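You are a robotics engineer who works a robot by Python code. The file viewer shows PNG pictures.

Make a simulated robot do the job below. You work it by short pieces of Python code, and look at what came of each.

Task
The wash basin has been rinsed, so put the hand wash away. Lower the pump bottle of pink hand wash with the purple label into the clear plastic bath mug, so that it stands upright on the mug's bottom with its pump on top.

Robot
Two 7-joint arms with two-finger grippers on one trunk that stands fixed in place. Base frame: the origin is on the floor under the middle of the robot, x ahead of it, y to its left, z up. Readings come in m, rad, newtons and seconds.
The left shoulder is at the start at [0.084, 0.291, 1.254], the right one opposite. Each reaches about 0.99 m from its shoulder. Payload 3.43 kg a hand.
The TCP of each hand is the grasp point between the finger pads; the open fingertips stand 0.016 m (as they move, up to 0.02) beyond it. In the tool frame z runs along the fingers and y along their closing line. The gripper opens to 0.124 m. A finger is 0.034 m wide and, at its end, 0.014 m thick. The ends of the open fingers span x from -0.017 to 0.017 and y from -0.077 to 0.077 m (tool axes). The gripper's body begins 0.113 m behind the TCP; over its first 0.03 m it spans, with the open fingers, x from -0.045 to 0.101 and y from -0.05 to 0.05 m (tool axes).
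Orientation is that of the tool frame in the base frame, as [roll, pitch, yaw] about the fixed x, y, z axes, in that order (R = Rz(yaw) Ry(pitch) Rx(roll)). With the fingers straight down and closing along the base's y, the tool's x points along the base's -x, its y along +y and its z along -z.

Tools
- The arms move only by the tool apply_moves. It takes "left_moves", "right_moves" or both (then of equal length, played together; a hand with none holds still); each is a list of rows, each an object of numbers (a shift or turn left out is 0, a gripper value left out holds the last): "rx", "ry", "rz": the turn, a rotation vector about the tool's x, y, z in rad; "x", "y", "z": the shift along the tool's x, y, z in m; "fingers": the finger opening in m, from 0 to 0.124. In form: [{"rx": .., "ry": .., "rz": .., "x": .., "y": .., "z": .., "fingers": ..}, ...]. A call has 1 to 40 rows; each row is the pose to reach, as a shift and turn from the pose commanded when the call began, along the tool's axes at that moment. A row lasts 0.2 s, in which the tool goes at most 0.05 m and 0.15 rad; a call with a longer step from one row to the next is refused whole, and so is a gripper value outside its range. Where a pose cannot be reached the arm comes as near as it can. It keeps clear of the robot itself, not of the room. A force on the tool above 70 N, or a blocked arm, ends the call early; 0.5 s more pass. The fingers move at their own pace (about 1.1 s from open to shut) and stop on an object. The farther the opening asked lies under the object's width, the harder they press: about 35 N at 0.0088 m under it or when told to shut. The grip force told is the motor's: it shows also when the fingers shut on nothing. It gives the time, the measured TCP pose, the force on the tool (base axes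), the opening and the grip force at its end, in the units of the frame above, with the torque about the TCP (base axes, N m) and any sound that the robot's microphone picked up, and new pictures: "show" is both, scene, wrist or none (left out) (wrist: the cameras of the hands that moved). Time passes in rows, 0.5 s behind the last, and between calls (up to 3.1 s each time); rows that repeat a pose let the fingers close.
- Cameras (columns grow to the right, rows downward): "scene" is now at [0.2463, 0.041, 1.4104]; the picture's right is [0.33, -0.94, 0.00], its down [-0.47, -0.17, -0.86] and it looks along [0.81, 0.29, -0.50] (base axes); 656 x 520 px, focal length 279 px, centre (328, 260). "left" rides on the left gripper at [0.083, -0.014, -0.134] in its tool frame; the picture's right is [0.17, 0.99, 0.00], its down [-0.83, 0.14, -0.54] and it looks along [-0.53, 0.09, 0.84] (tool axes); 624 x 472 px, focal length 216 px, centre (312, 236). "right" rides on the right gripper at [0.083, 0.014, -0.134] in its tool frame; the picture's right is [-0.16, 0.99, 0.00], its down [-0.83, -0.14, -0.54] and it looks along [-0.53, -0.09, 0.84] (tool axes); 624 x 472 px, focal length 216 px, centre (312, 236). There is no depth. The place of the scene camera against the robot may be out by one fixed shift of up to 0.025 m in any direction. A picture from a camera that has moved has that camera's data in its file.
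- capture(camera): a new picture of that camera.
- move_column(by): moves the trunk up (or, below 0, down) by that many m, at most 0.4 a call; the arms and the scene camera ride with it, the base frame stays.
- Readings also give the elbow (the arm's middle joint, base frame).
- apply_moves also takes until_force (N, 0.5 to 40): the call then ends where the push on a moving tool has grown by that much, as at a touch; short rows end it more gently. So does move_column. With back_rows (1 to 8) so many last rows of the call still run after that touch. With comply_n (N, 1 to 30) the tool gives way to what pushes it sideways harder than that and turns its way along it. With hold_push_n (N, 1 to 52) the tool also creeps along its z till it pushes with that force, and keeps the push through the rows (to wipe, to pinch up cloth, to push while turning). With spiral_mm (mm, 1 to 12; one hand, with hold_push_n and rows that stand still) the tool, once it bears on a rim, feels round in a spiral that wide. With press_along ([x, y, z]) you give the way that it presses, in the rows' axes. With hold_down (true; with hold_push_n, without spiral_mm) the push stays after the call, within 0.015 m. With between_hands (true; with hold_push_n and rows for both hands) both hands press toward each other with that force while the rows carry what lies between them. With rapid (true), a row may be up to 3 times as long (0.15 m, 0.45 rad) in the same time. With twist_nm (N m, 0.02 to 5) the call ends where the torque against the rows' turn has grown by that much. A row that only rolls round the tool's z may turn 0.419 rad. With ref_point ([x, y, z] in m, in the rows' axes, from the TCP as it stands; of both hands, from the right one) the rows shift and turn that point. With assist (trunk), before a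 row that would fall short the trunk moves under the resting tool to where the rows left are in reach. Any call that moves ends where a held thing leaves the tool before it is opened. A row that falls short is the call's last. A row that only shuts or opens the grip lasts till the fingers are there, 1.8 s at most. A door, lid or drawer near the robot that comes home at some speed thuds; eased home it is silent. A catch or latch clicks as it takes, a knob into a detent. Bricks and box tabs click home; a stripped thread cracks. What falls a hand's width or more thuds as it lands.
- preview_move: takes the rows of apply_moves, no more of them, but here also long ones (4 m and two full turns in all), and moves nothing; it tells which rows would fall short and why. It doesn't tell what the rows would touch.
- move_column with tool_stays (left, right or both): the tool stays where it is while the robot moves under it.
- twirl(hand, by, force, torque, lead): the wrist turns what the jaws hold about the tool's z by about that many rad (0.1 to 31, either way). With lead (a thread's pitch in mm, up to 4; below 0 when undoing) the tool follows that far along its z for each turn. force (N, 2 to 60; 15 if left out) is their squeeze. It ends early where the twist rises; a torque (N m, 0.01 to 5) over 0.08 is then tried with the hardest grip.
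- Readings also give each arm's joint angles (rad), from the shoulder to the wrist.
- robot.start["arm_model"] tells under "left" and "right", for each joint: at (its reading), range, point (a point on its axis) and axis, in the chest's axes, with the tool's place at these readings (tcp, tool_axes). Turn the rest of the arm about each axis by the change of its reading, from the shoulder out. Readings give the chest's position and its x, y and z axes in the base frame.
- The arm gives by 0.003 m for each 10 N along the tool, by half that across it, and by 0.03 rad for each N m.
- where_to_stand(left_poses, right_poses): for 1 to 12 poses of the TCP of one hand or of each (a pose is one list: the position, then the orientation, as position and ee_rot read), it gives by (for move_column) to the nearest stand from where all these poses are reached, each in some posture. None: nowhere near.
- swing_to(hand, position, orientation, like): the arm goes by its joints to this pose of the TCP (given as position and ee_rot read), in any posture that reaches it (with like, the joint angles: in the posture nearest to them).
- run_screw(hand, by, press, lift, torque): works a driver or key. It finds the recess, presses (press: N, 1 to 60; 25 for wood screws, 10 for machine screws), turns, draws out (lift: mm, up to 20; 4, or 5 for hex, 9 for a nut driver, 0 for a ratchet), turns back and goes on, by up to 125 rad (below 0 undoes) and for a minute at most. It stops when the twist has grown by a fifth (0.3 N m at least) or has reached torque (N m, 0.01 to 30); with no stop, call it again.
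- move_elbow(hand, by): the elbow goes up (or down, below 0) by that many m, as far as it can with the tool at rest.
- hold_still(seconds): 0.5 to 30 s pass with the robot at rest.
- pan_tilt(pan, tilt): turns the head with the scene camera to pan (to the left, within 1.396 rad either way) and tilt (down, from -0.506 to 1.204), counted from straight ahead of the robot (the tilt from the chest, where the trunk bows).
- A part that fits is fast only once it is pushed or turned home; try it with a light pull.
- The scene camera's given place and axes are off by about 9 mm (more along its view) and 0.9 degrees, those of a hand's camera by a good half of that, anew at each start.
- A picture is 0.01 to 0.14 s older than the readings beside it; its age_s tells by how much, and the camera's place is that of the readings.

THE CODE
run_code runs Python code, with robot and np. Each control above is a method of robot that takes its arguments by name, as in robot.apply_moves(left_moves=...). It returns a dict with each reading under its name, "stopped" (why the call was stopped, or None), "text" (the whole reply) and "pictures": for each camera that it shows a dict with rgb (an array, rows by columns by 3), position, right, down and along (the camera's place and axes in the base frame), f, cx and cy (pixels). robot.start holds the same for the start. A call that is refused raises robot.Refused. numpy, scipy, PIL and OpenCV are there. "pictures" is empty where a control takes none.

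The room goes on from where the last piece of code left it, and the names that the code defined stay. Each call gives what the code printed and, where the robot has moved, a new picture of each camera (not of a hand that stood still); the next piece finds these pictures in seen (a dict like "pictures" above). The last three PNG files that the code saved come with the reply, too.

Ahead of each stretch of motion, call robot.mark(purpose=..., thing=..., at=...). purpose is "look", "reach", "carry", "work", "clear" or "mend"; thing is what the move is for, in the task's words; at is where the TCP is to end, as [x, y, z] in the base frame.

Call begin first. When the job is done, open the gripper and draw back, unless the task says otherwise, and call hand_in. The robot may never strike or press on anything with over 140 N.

Request:
begin()

```text
The code runs in /workdir/runs/start0.
time: 0.0
left_position: [0.4655, 0.4618, 1.1358]
left_ee_rot: [3.141, -0.001, -3.141]
left_force: [-0.6, -0.8, 0.7]
left_torque: [0.01, 0.03, 0.05]
left_grip_width: 0.124
left_gripper_force: 0.1
left_joint angles: [0.18, 2.285, 0.476, 1.997, -1.285, 0.607, 2.384]
left_elbow: [0.2006, 0.5707, 1.4945]
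right_position: [0.4338, -0.0211, 1.2033]
right_ee_rot: [-3.141, 0.001, -3.142]
right_force: [-0.1, -0.1, -0.3]
right_torque: [-0.01, -0.01, 0.01]
right_grip_width: 0.124
right_gripper_force: 0.0
right_joint angles: [2.827, 0.122, -1.595, 1.792, -1.459, 0.719, -3.011]
right_elbow: [0.3746, -0.3084, 1.5115]
trunk travel left (down, up): [-0.411, 0.18]
chest position: [0.0678, 0.0006, 1.2635]
chest axes: [[0.864, 0.0003, -0.5035], [-0.0004, 1.0, 0.0], [0.5035, 0.0002, 0.864]]
head pan, tilt: [0.339, 0.527]
at 0 s; pictures: scene, right, left
```

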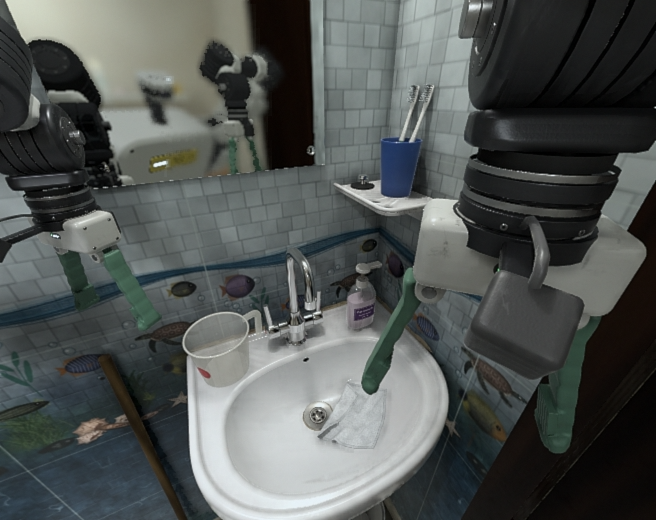

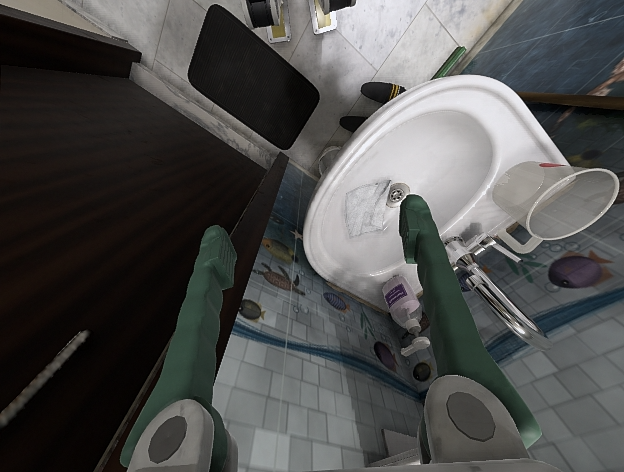

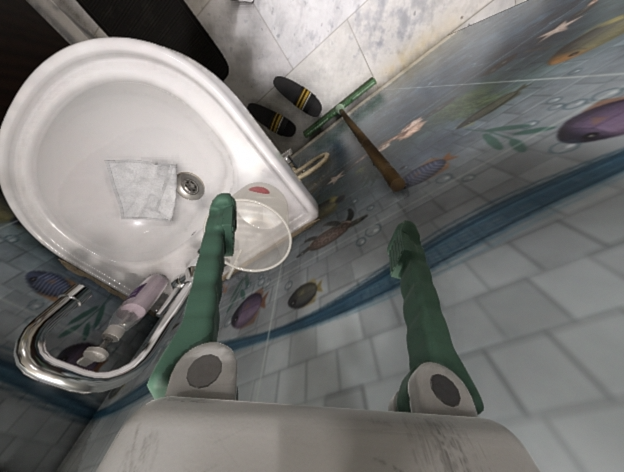

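```python
from PIL import Image
import pprint
S=robot.start
print(S.keys())
for k,p in S['pictures'].items():
    print(k,{a:(b if a!='rgb' else b.shape) for a,b in p.items()})
pprint.pprint(S['arm_model'])
def crop(p,box,s,name):
    im=Image.fromarray(p['rgb'] if isinstance(p,dict) else p).crop(box)
    im=im.resize((im.width*s,im.height*s),Image.BICUBIC); im.save(name)
P0=S['pictures']
crop(P0['scene'],(160,160,460,420),4,'a.png')
crop(P0['right'],(360,130,624,400),4,'b.png')
crop(P0['left'],(0,150,340,420),4,'c.png')
```

```text
dict_keys(['stopped', 'text', 'time', 'left_position', 'left_ee_rot', 'left_force', 'left_torque', 'left_grip_width', 'left_gripper_force', 'left_joint angles', 'left_elbow', 'right_position', 'right_ee_rot', 'right_force', 'right_torque', 'right_grip_width', 'right_gripper_force', 'right_joint angles', 'right_elbow', 'trunk travel left (down, up)', 'chest position', 'chest axes', 'head pan, tilt', 'pictures', 'arm_model'])
scene {'position': array([0.2463, 0.041 , 1.4104]), 'right': array([ 0.3329, -0.943 ,  0.    ]), 'down': array([-0.4743, -0.1675, -0.8643]), 'along': array([ 0.815 ,  0.2877, -0.503 ]), 'f': 279.2, 'cx': 328.0, 'cy': 260.0, 'age_s': 0.032, 'rgb': (520, 656, 3)}
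right {'position': array([ 0.3499, -0.0086,  1.3359]), 'right': array([ 0.1638,  0.9865, -0.001 ]), 'down': array([ 0.8301, -0.1373,  0.5405]), 'along': array([ 0.5331, -0.0893, -0.8414]), 'f': 216.3, 'cx': 312.0, 'cy': 236.0, 'age_s': 0.039, 'rgb': (472, 624, 3)}
left {'position': array([0.3827, 0.448 , 1.2699]), 'right': array([-1.673e-01,  9.860e-01, -6.000e-04]), 'down': array([0.8304, 0.1412, 0.539 ]), 'along': array([ 0.5315,  0.0897, -0.8423]), 'f': 216.3, 'cx': 312.0, 'cy': 236.0, 'age_s': 0.047, 'rgb': (472, 624, 3)}
{'left': {'at': [0.18029,
                 2.28394,
                 0.47682,
                 1.99596,
                 -1.28474,
                 0.60668,
                 2.38377],
          'axis': [[0.0, -1.0, 0.0],
                   [0.9838, 0.0, 0.1792],
                   [0.1173, -0.7563, -0.6436],
                   [0.572, 0.5813, -0.5788],
                   [-0.228, -0.5651, -0.7929],
                   [-0.5945, 0.7257, -0.3463],
                   [-0.5034, -0.0001, 0.864]],
          'point': [[0.02, 0.216, 0.0],
                    [0.02, 0.291, 0.0],
                    [0.0065, 0.3783, 0.0743],
                    [0.0009, 0.5723, 0.2638],
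                    [0.2249, 0.4295, 0.3416],
                    [0.2868, 0.461, 0.3014],
                    [0.3145, 0.461, 0.2539]],
          'range': [[-1.15192, 2.96706],
                    [-0.40143, 2.56563],
                    [-2.56563, 2.56563],
                    [0.03491, 2.51327],
                    [-1.46608, 1.46608],
                    [-2.00713, 2.00713],
                    [-3.00197, 3.00197]],
          'slides': [False, False, False, False, False, False, False],
          'tcp': [0.4101, 0.4611, 0.0897],
          'tool_axes': [[-0.864, -0.0009, -0.5034],
                        [-0.0009, 1.0, -0.0003],
                        [0.5034, 0.0001, -0.864]]},
 'right': {'at': [2.82761,
                  0.12217,
                  -1.59506,
                  1.7928,
                  -1.45997,
                  0.7189,
                  -3.00999],
           'axis': [[0.0, -1.0, 0.0],
                    [0.9511, 0.0, -0.3089],
                    [0.3066, -0.1219, 0.944],
                    [-0.9499, 0.024, 0.3116],
                    [0.3124, 0.0996, 0.9447],
                    [-0.1134, 0.9913, -0.067],
                    [0.504, -0.0007, -0.8637]],
           'point': [[0.02, -0.2161, 0.0],
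                     [0.02, -0.291, 0.0],
                     [0.0554, -0.305, 0.109],
                     [0.1399, -0.306, 0.3667],
                     [0.1477, -0.0293, 0.369],
                     [0.2234, -0.0224, 0.3432],
                     [0.2511, -0.0225, 0.2957]],
           'range': [[-1.15192, 2.96706],
                     [-0.40143, 2.56563],
                     [-2.56563, 2.56563],
                     [0.03491, 2.51327],
                     [-1.46608, 1.46608],
                     [-2.00713, 2.00713],
                     [-3.00197, 3.00197]],
           'slides': [False, False, False, False, False, False, False],
           'tcp': [0.3469, -0.0226, 0.1316],
           'tool_axes': [[-0.8637, -0.0004, -0.504],
                         [0.0, 1.0, -0.0008],
                         [0.504, -0.0007, -0.8637]]}}
at 0 s; pictures: a.png, b.png, c.png
```

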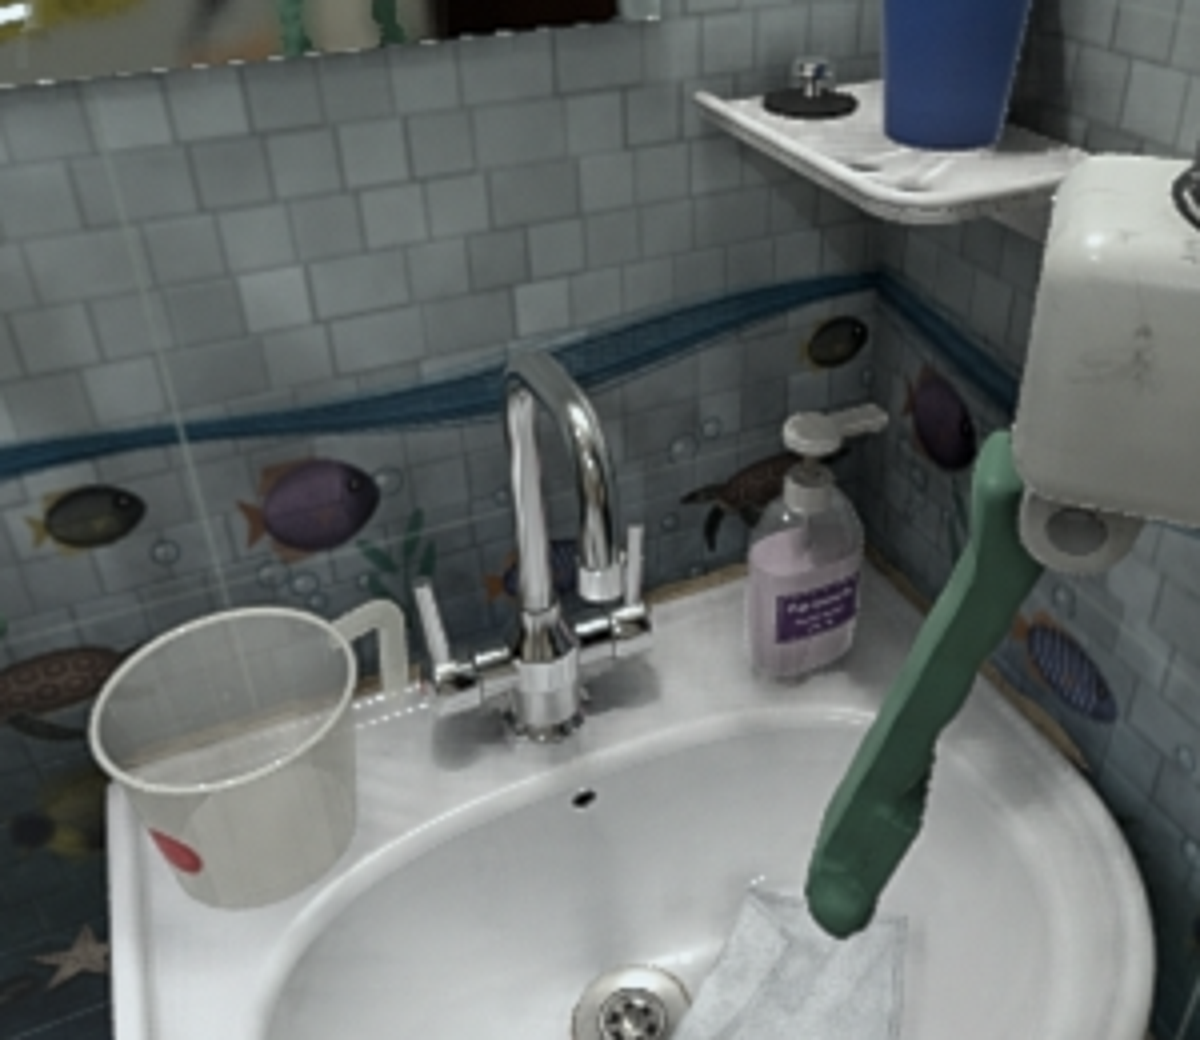

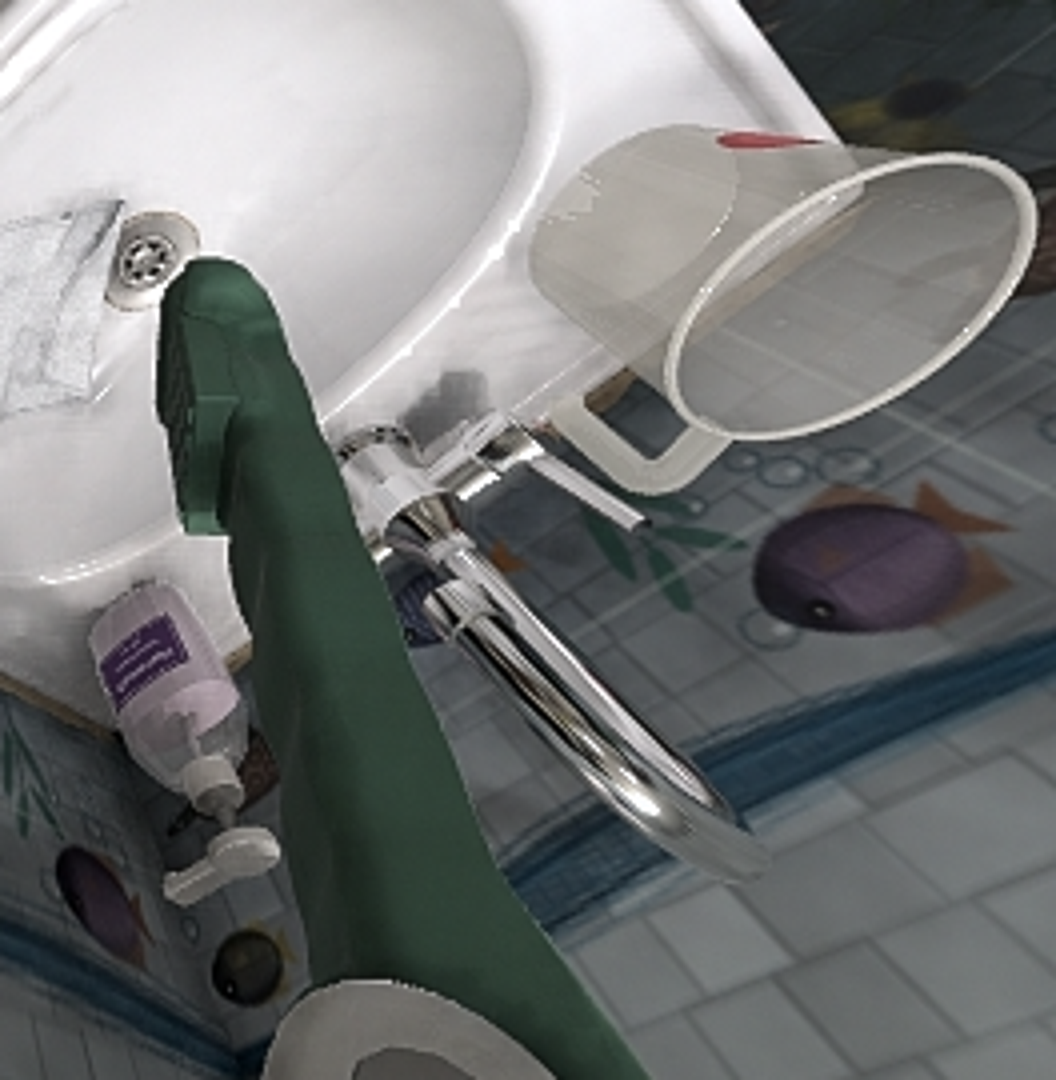

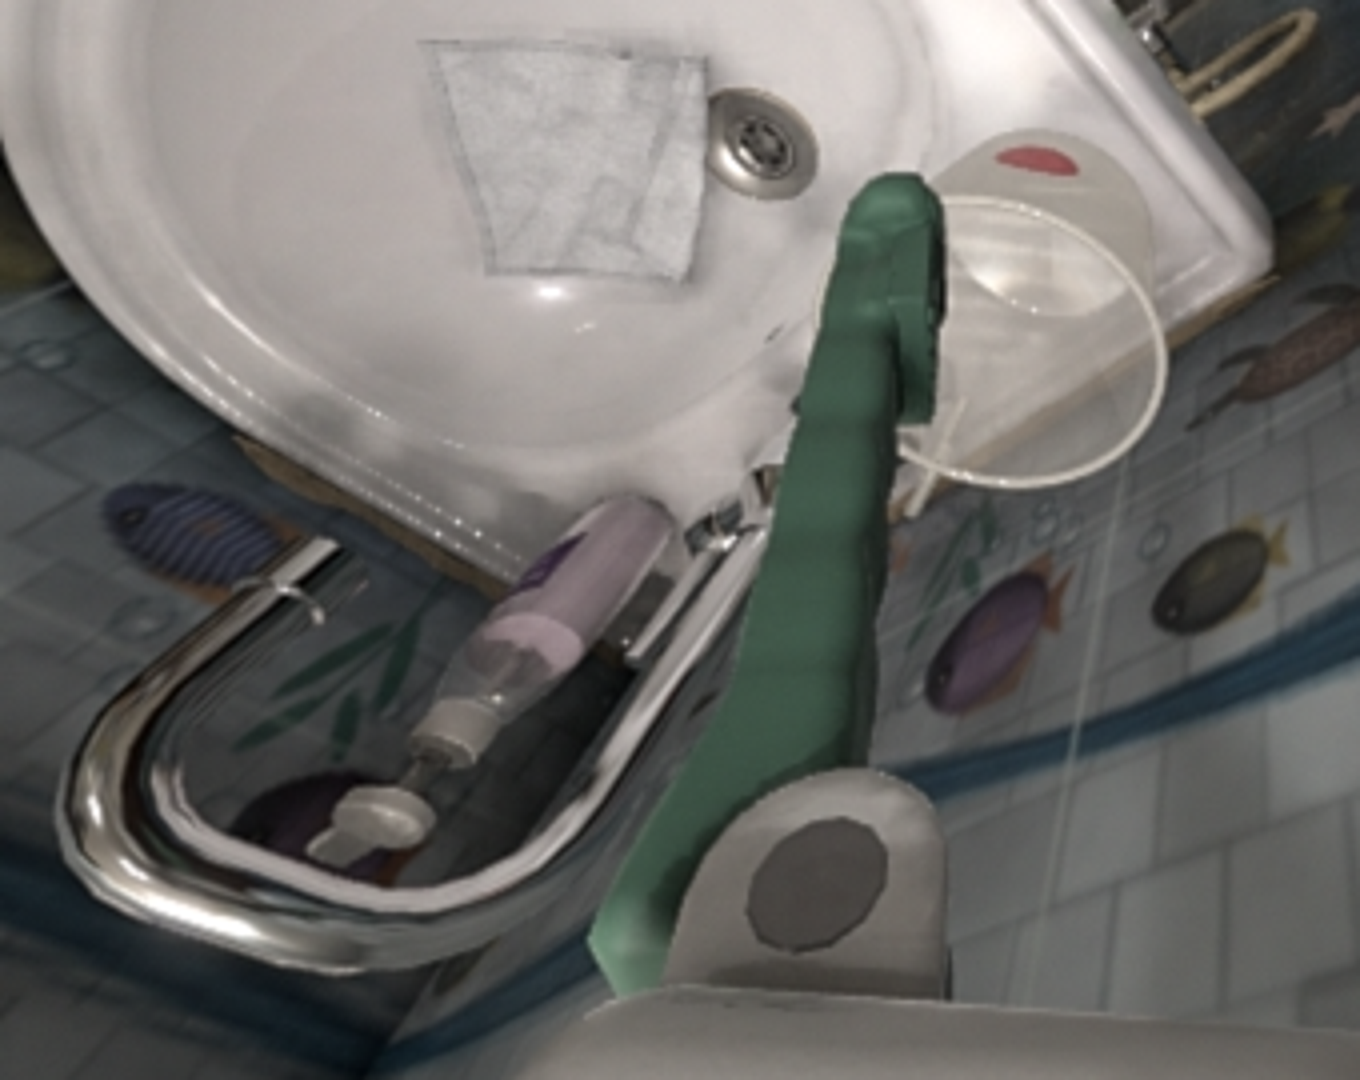

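```python
np.set_printoptions(precision=4,suppress=True)
def ray(p,uv):
    d=p['along']+p['right']*(uv[0]-p['cx'])/p['f']+p['down']*(uv[1]-p['cy'])/p['f']
    return np.array(p['position']),d/np.linalg.norm(d)
def proj(p,X):
    d=np.array(X)-p['position']; z=d@p['along']
    return np.stack([p['cx']+p['f']*(d@p['right'])/z,p['cy']+p['f']*(d@p['down'])/z],-1)
def tri(obs):
    A=np.zeros((3,3));b=np.zeros(3)
    for p,uv in obs:
        o,d=ray(p,uv);M=np.eye(3)-np.outer(d,d);A+=M;b+=M@o
    X=np.linalg.solve(A,b)
    return X,[ (proj(p,X)-uv).round(1) for p,uv in obs]
def onz(p,uv,z):
    o,d=ray(p,uv);return o+d*(z-o[2])/d[2]
s,r,l=P0['scene'],P0['right'],P0['left']
A=lambda u,v:(s,np.array([160+u/4,160+v/4]))
B=lambda u,v:(r,np.array([360+u/4,130+v/4]))
C=lambda u,v:(l,np.array([0+u/4,150+v/4]))
F={'drain':[A(630,1020),B(150,260),C(762,145)],
'pumptop':[A(810,428),B(250,853),C(383,822)],
'nozzle':[A(882,415),B(170,890)],
'collar_top':[A(810,476),B(216,792),C(447,745)],
'spoutend':[A(600,592),B(443,592),C(335,555)],
'leverL':[A(422,585),B(645,522),C(912,515)],
'leverR':[A(635,528),C(632,658)],
'red':[A(178,852),B(765,141),C(1037,160)],
'cloth1':[A(905,917),C(487,272)],
'cloth2':[A(752,885),C(690,280)],
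}
for k,v in F.items(): print(k,*tri(v))
print(tri(F['pumptop'][1:]),tri(F['drain'][1:]))
crop(s,(320,240,420,345),10,'a.png')
crop(r,(370,260,450,370),10,'b.png')
crop(l,(65,260,185,375),9,'c.png')
```

```text
drain [0.6088 0.1899 0.7651] [array([ 2.2, -3. ]), array([ 0.5, -2.5]), array([ 0.6, -0.3])]
pumptop [0.8062 0.1488 1.0716] [array([ 1.5, -3.1]), array([-0.2, -4.6]), array([-0.3,  0.4])]
nozzle [0.8204 0.108  1.0802] [array([ 2.2, -3. ]), array([ 0.8, -4.3])]
collar_top [0.8092 0.1468 1.035 ] [array([ 1.6, -2.6]), array([ 0.2, -3.8]), array([-0.1,  0.4])]
spoutend [0.6242 0.2038 1.078 ] [array([ 3.2, -4.8]), array([ 1.3, -4.8]), array([ 1.5, -2.2])]
leverL [0.6745 0.3473 0.9976] [array([-0.9, -1.9]), array([-3.7, -5.3]), array([-1.2,  4.1])]
leverR [0.7373 0.2366 1.0228] [array([ 0.3, -2.3]), array([ 0.7, -3.2])]
red [0.5132 0.3882 0.9475] [array([ 2.5, -3.7]), array([-0. , -2.9]), array([ 0.8, -1.6])]
cloth1 [0.6869 0.0496 0.8195] [array([ 0.5, -2. ]), array([ 0.4, -1.9])]
cloth2 [0.6958 0.1453 0.7893] [array([ 0.2, -0.6]), array([ 0.1, -0.6])]
(array([0.8109, 0.1471, 1.0736]), [array([-0.9, -2.3]), array([-1.3,  3. ])]) (array([0.6126, 0.1882, 0.7659]), [array([-0.1, -1.1]), array([-0.1,  1.2])])
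at 0 s; pictures: a.png, b.png, c.png
```

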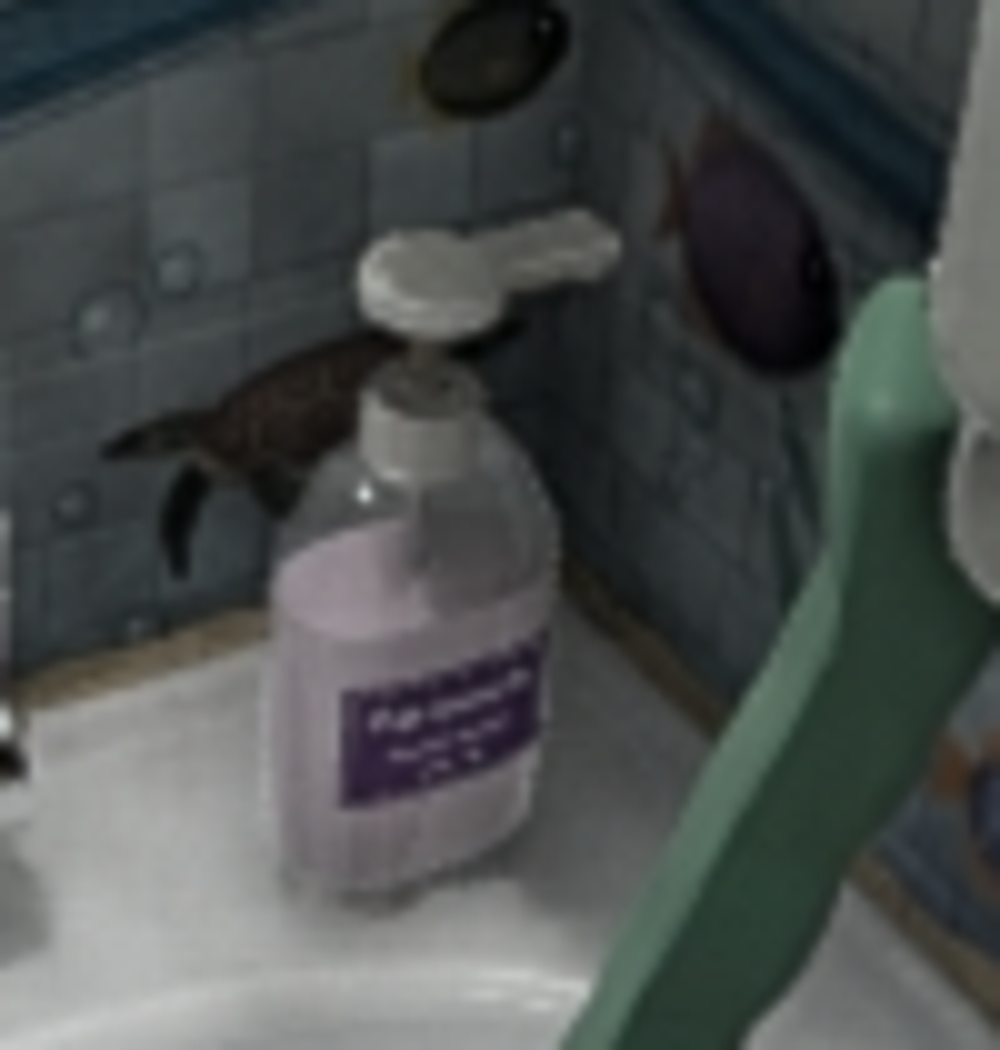

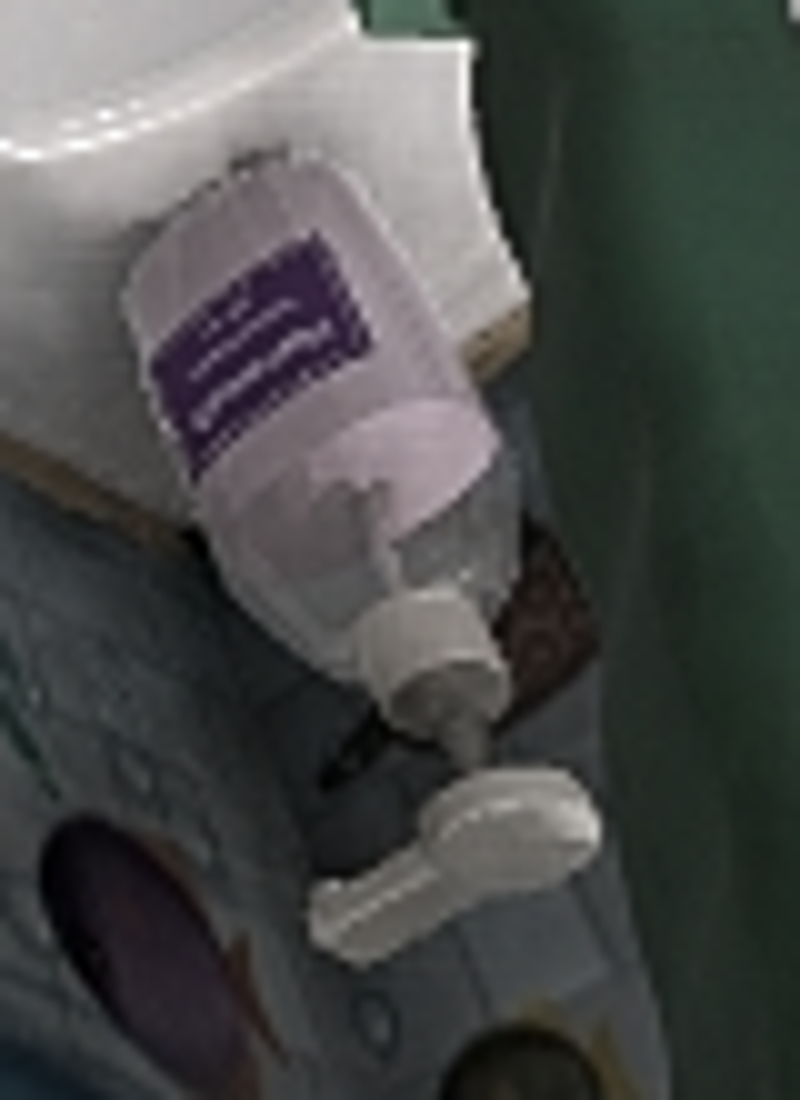

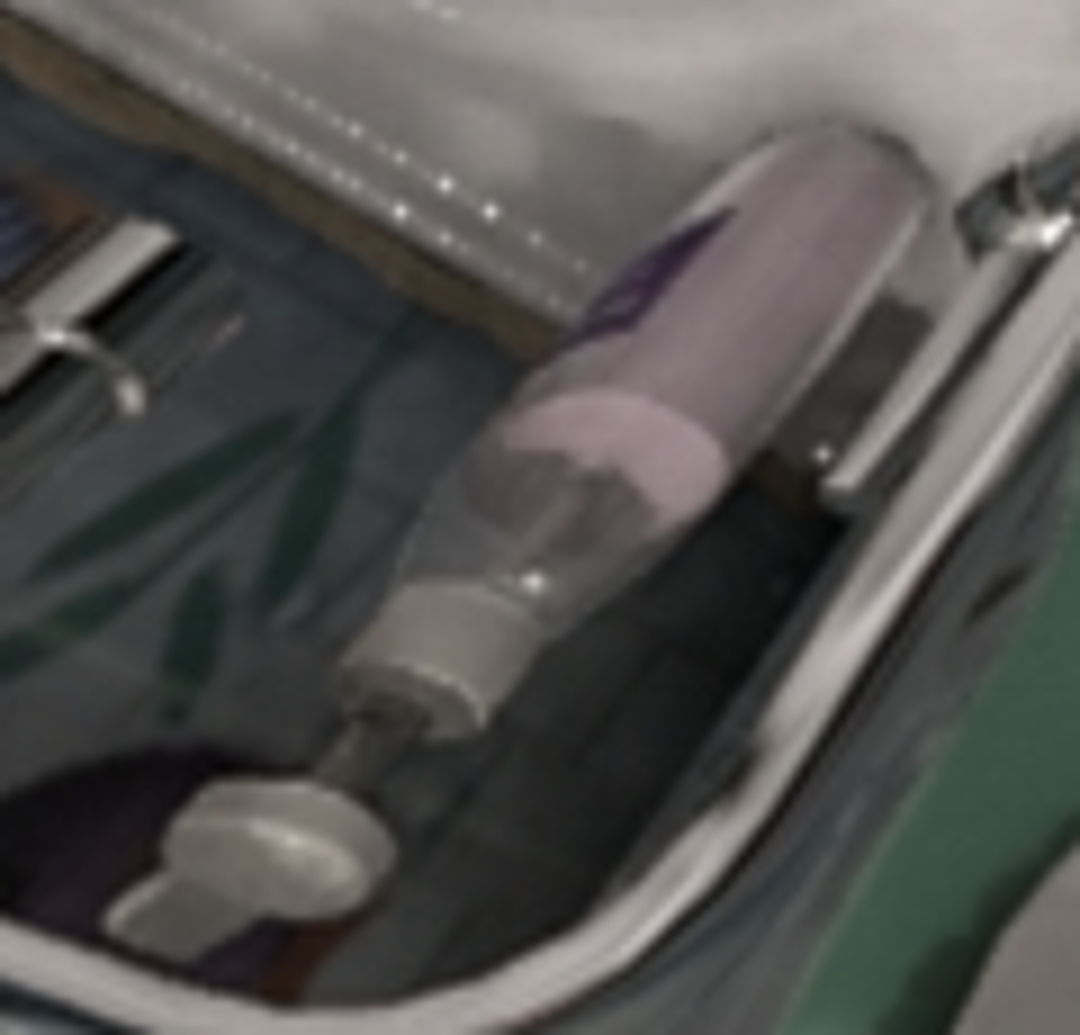

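```python
def bright(p,g=0.7):
    return (255*(p['rgb']/255.)**g).astype(np.uint8)
crop(bright(s),(0,0,656,520),3,'a.png')
crop(bright(r),(160,60,624,472),4,'b.png')
crop(bright(l),(0,20,480,440),4,'c.png')
```

```text
at 0 s; pictures: a.png, b.png, c.png
```

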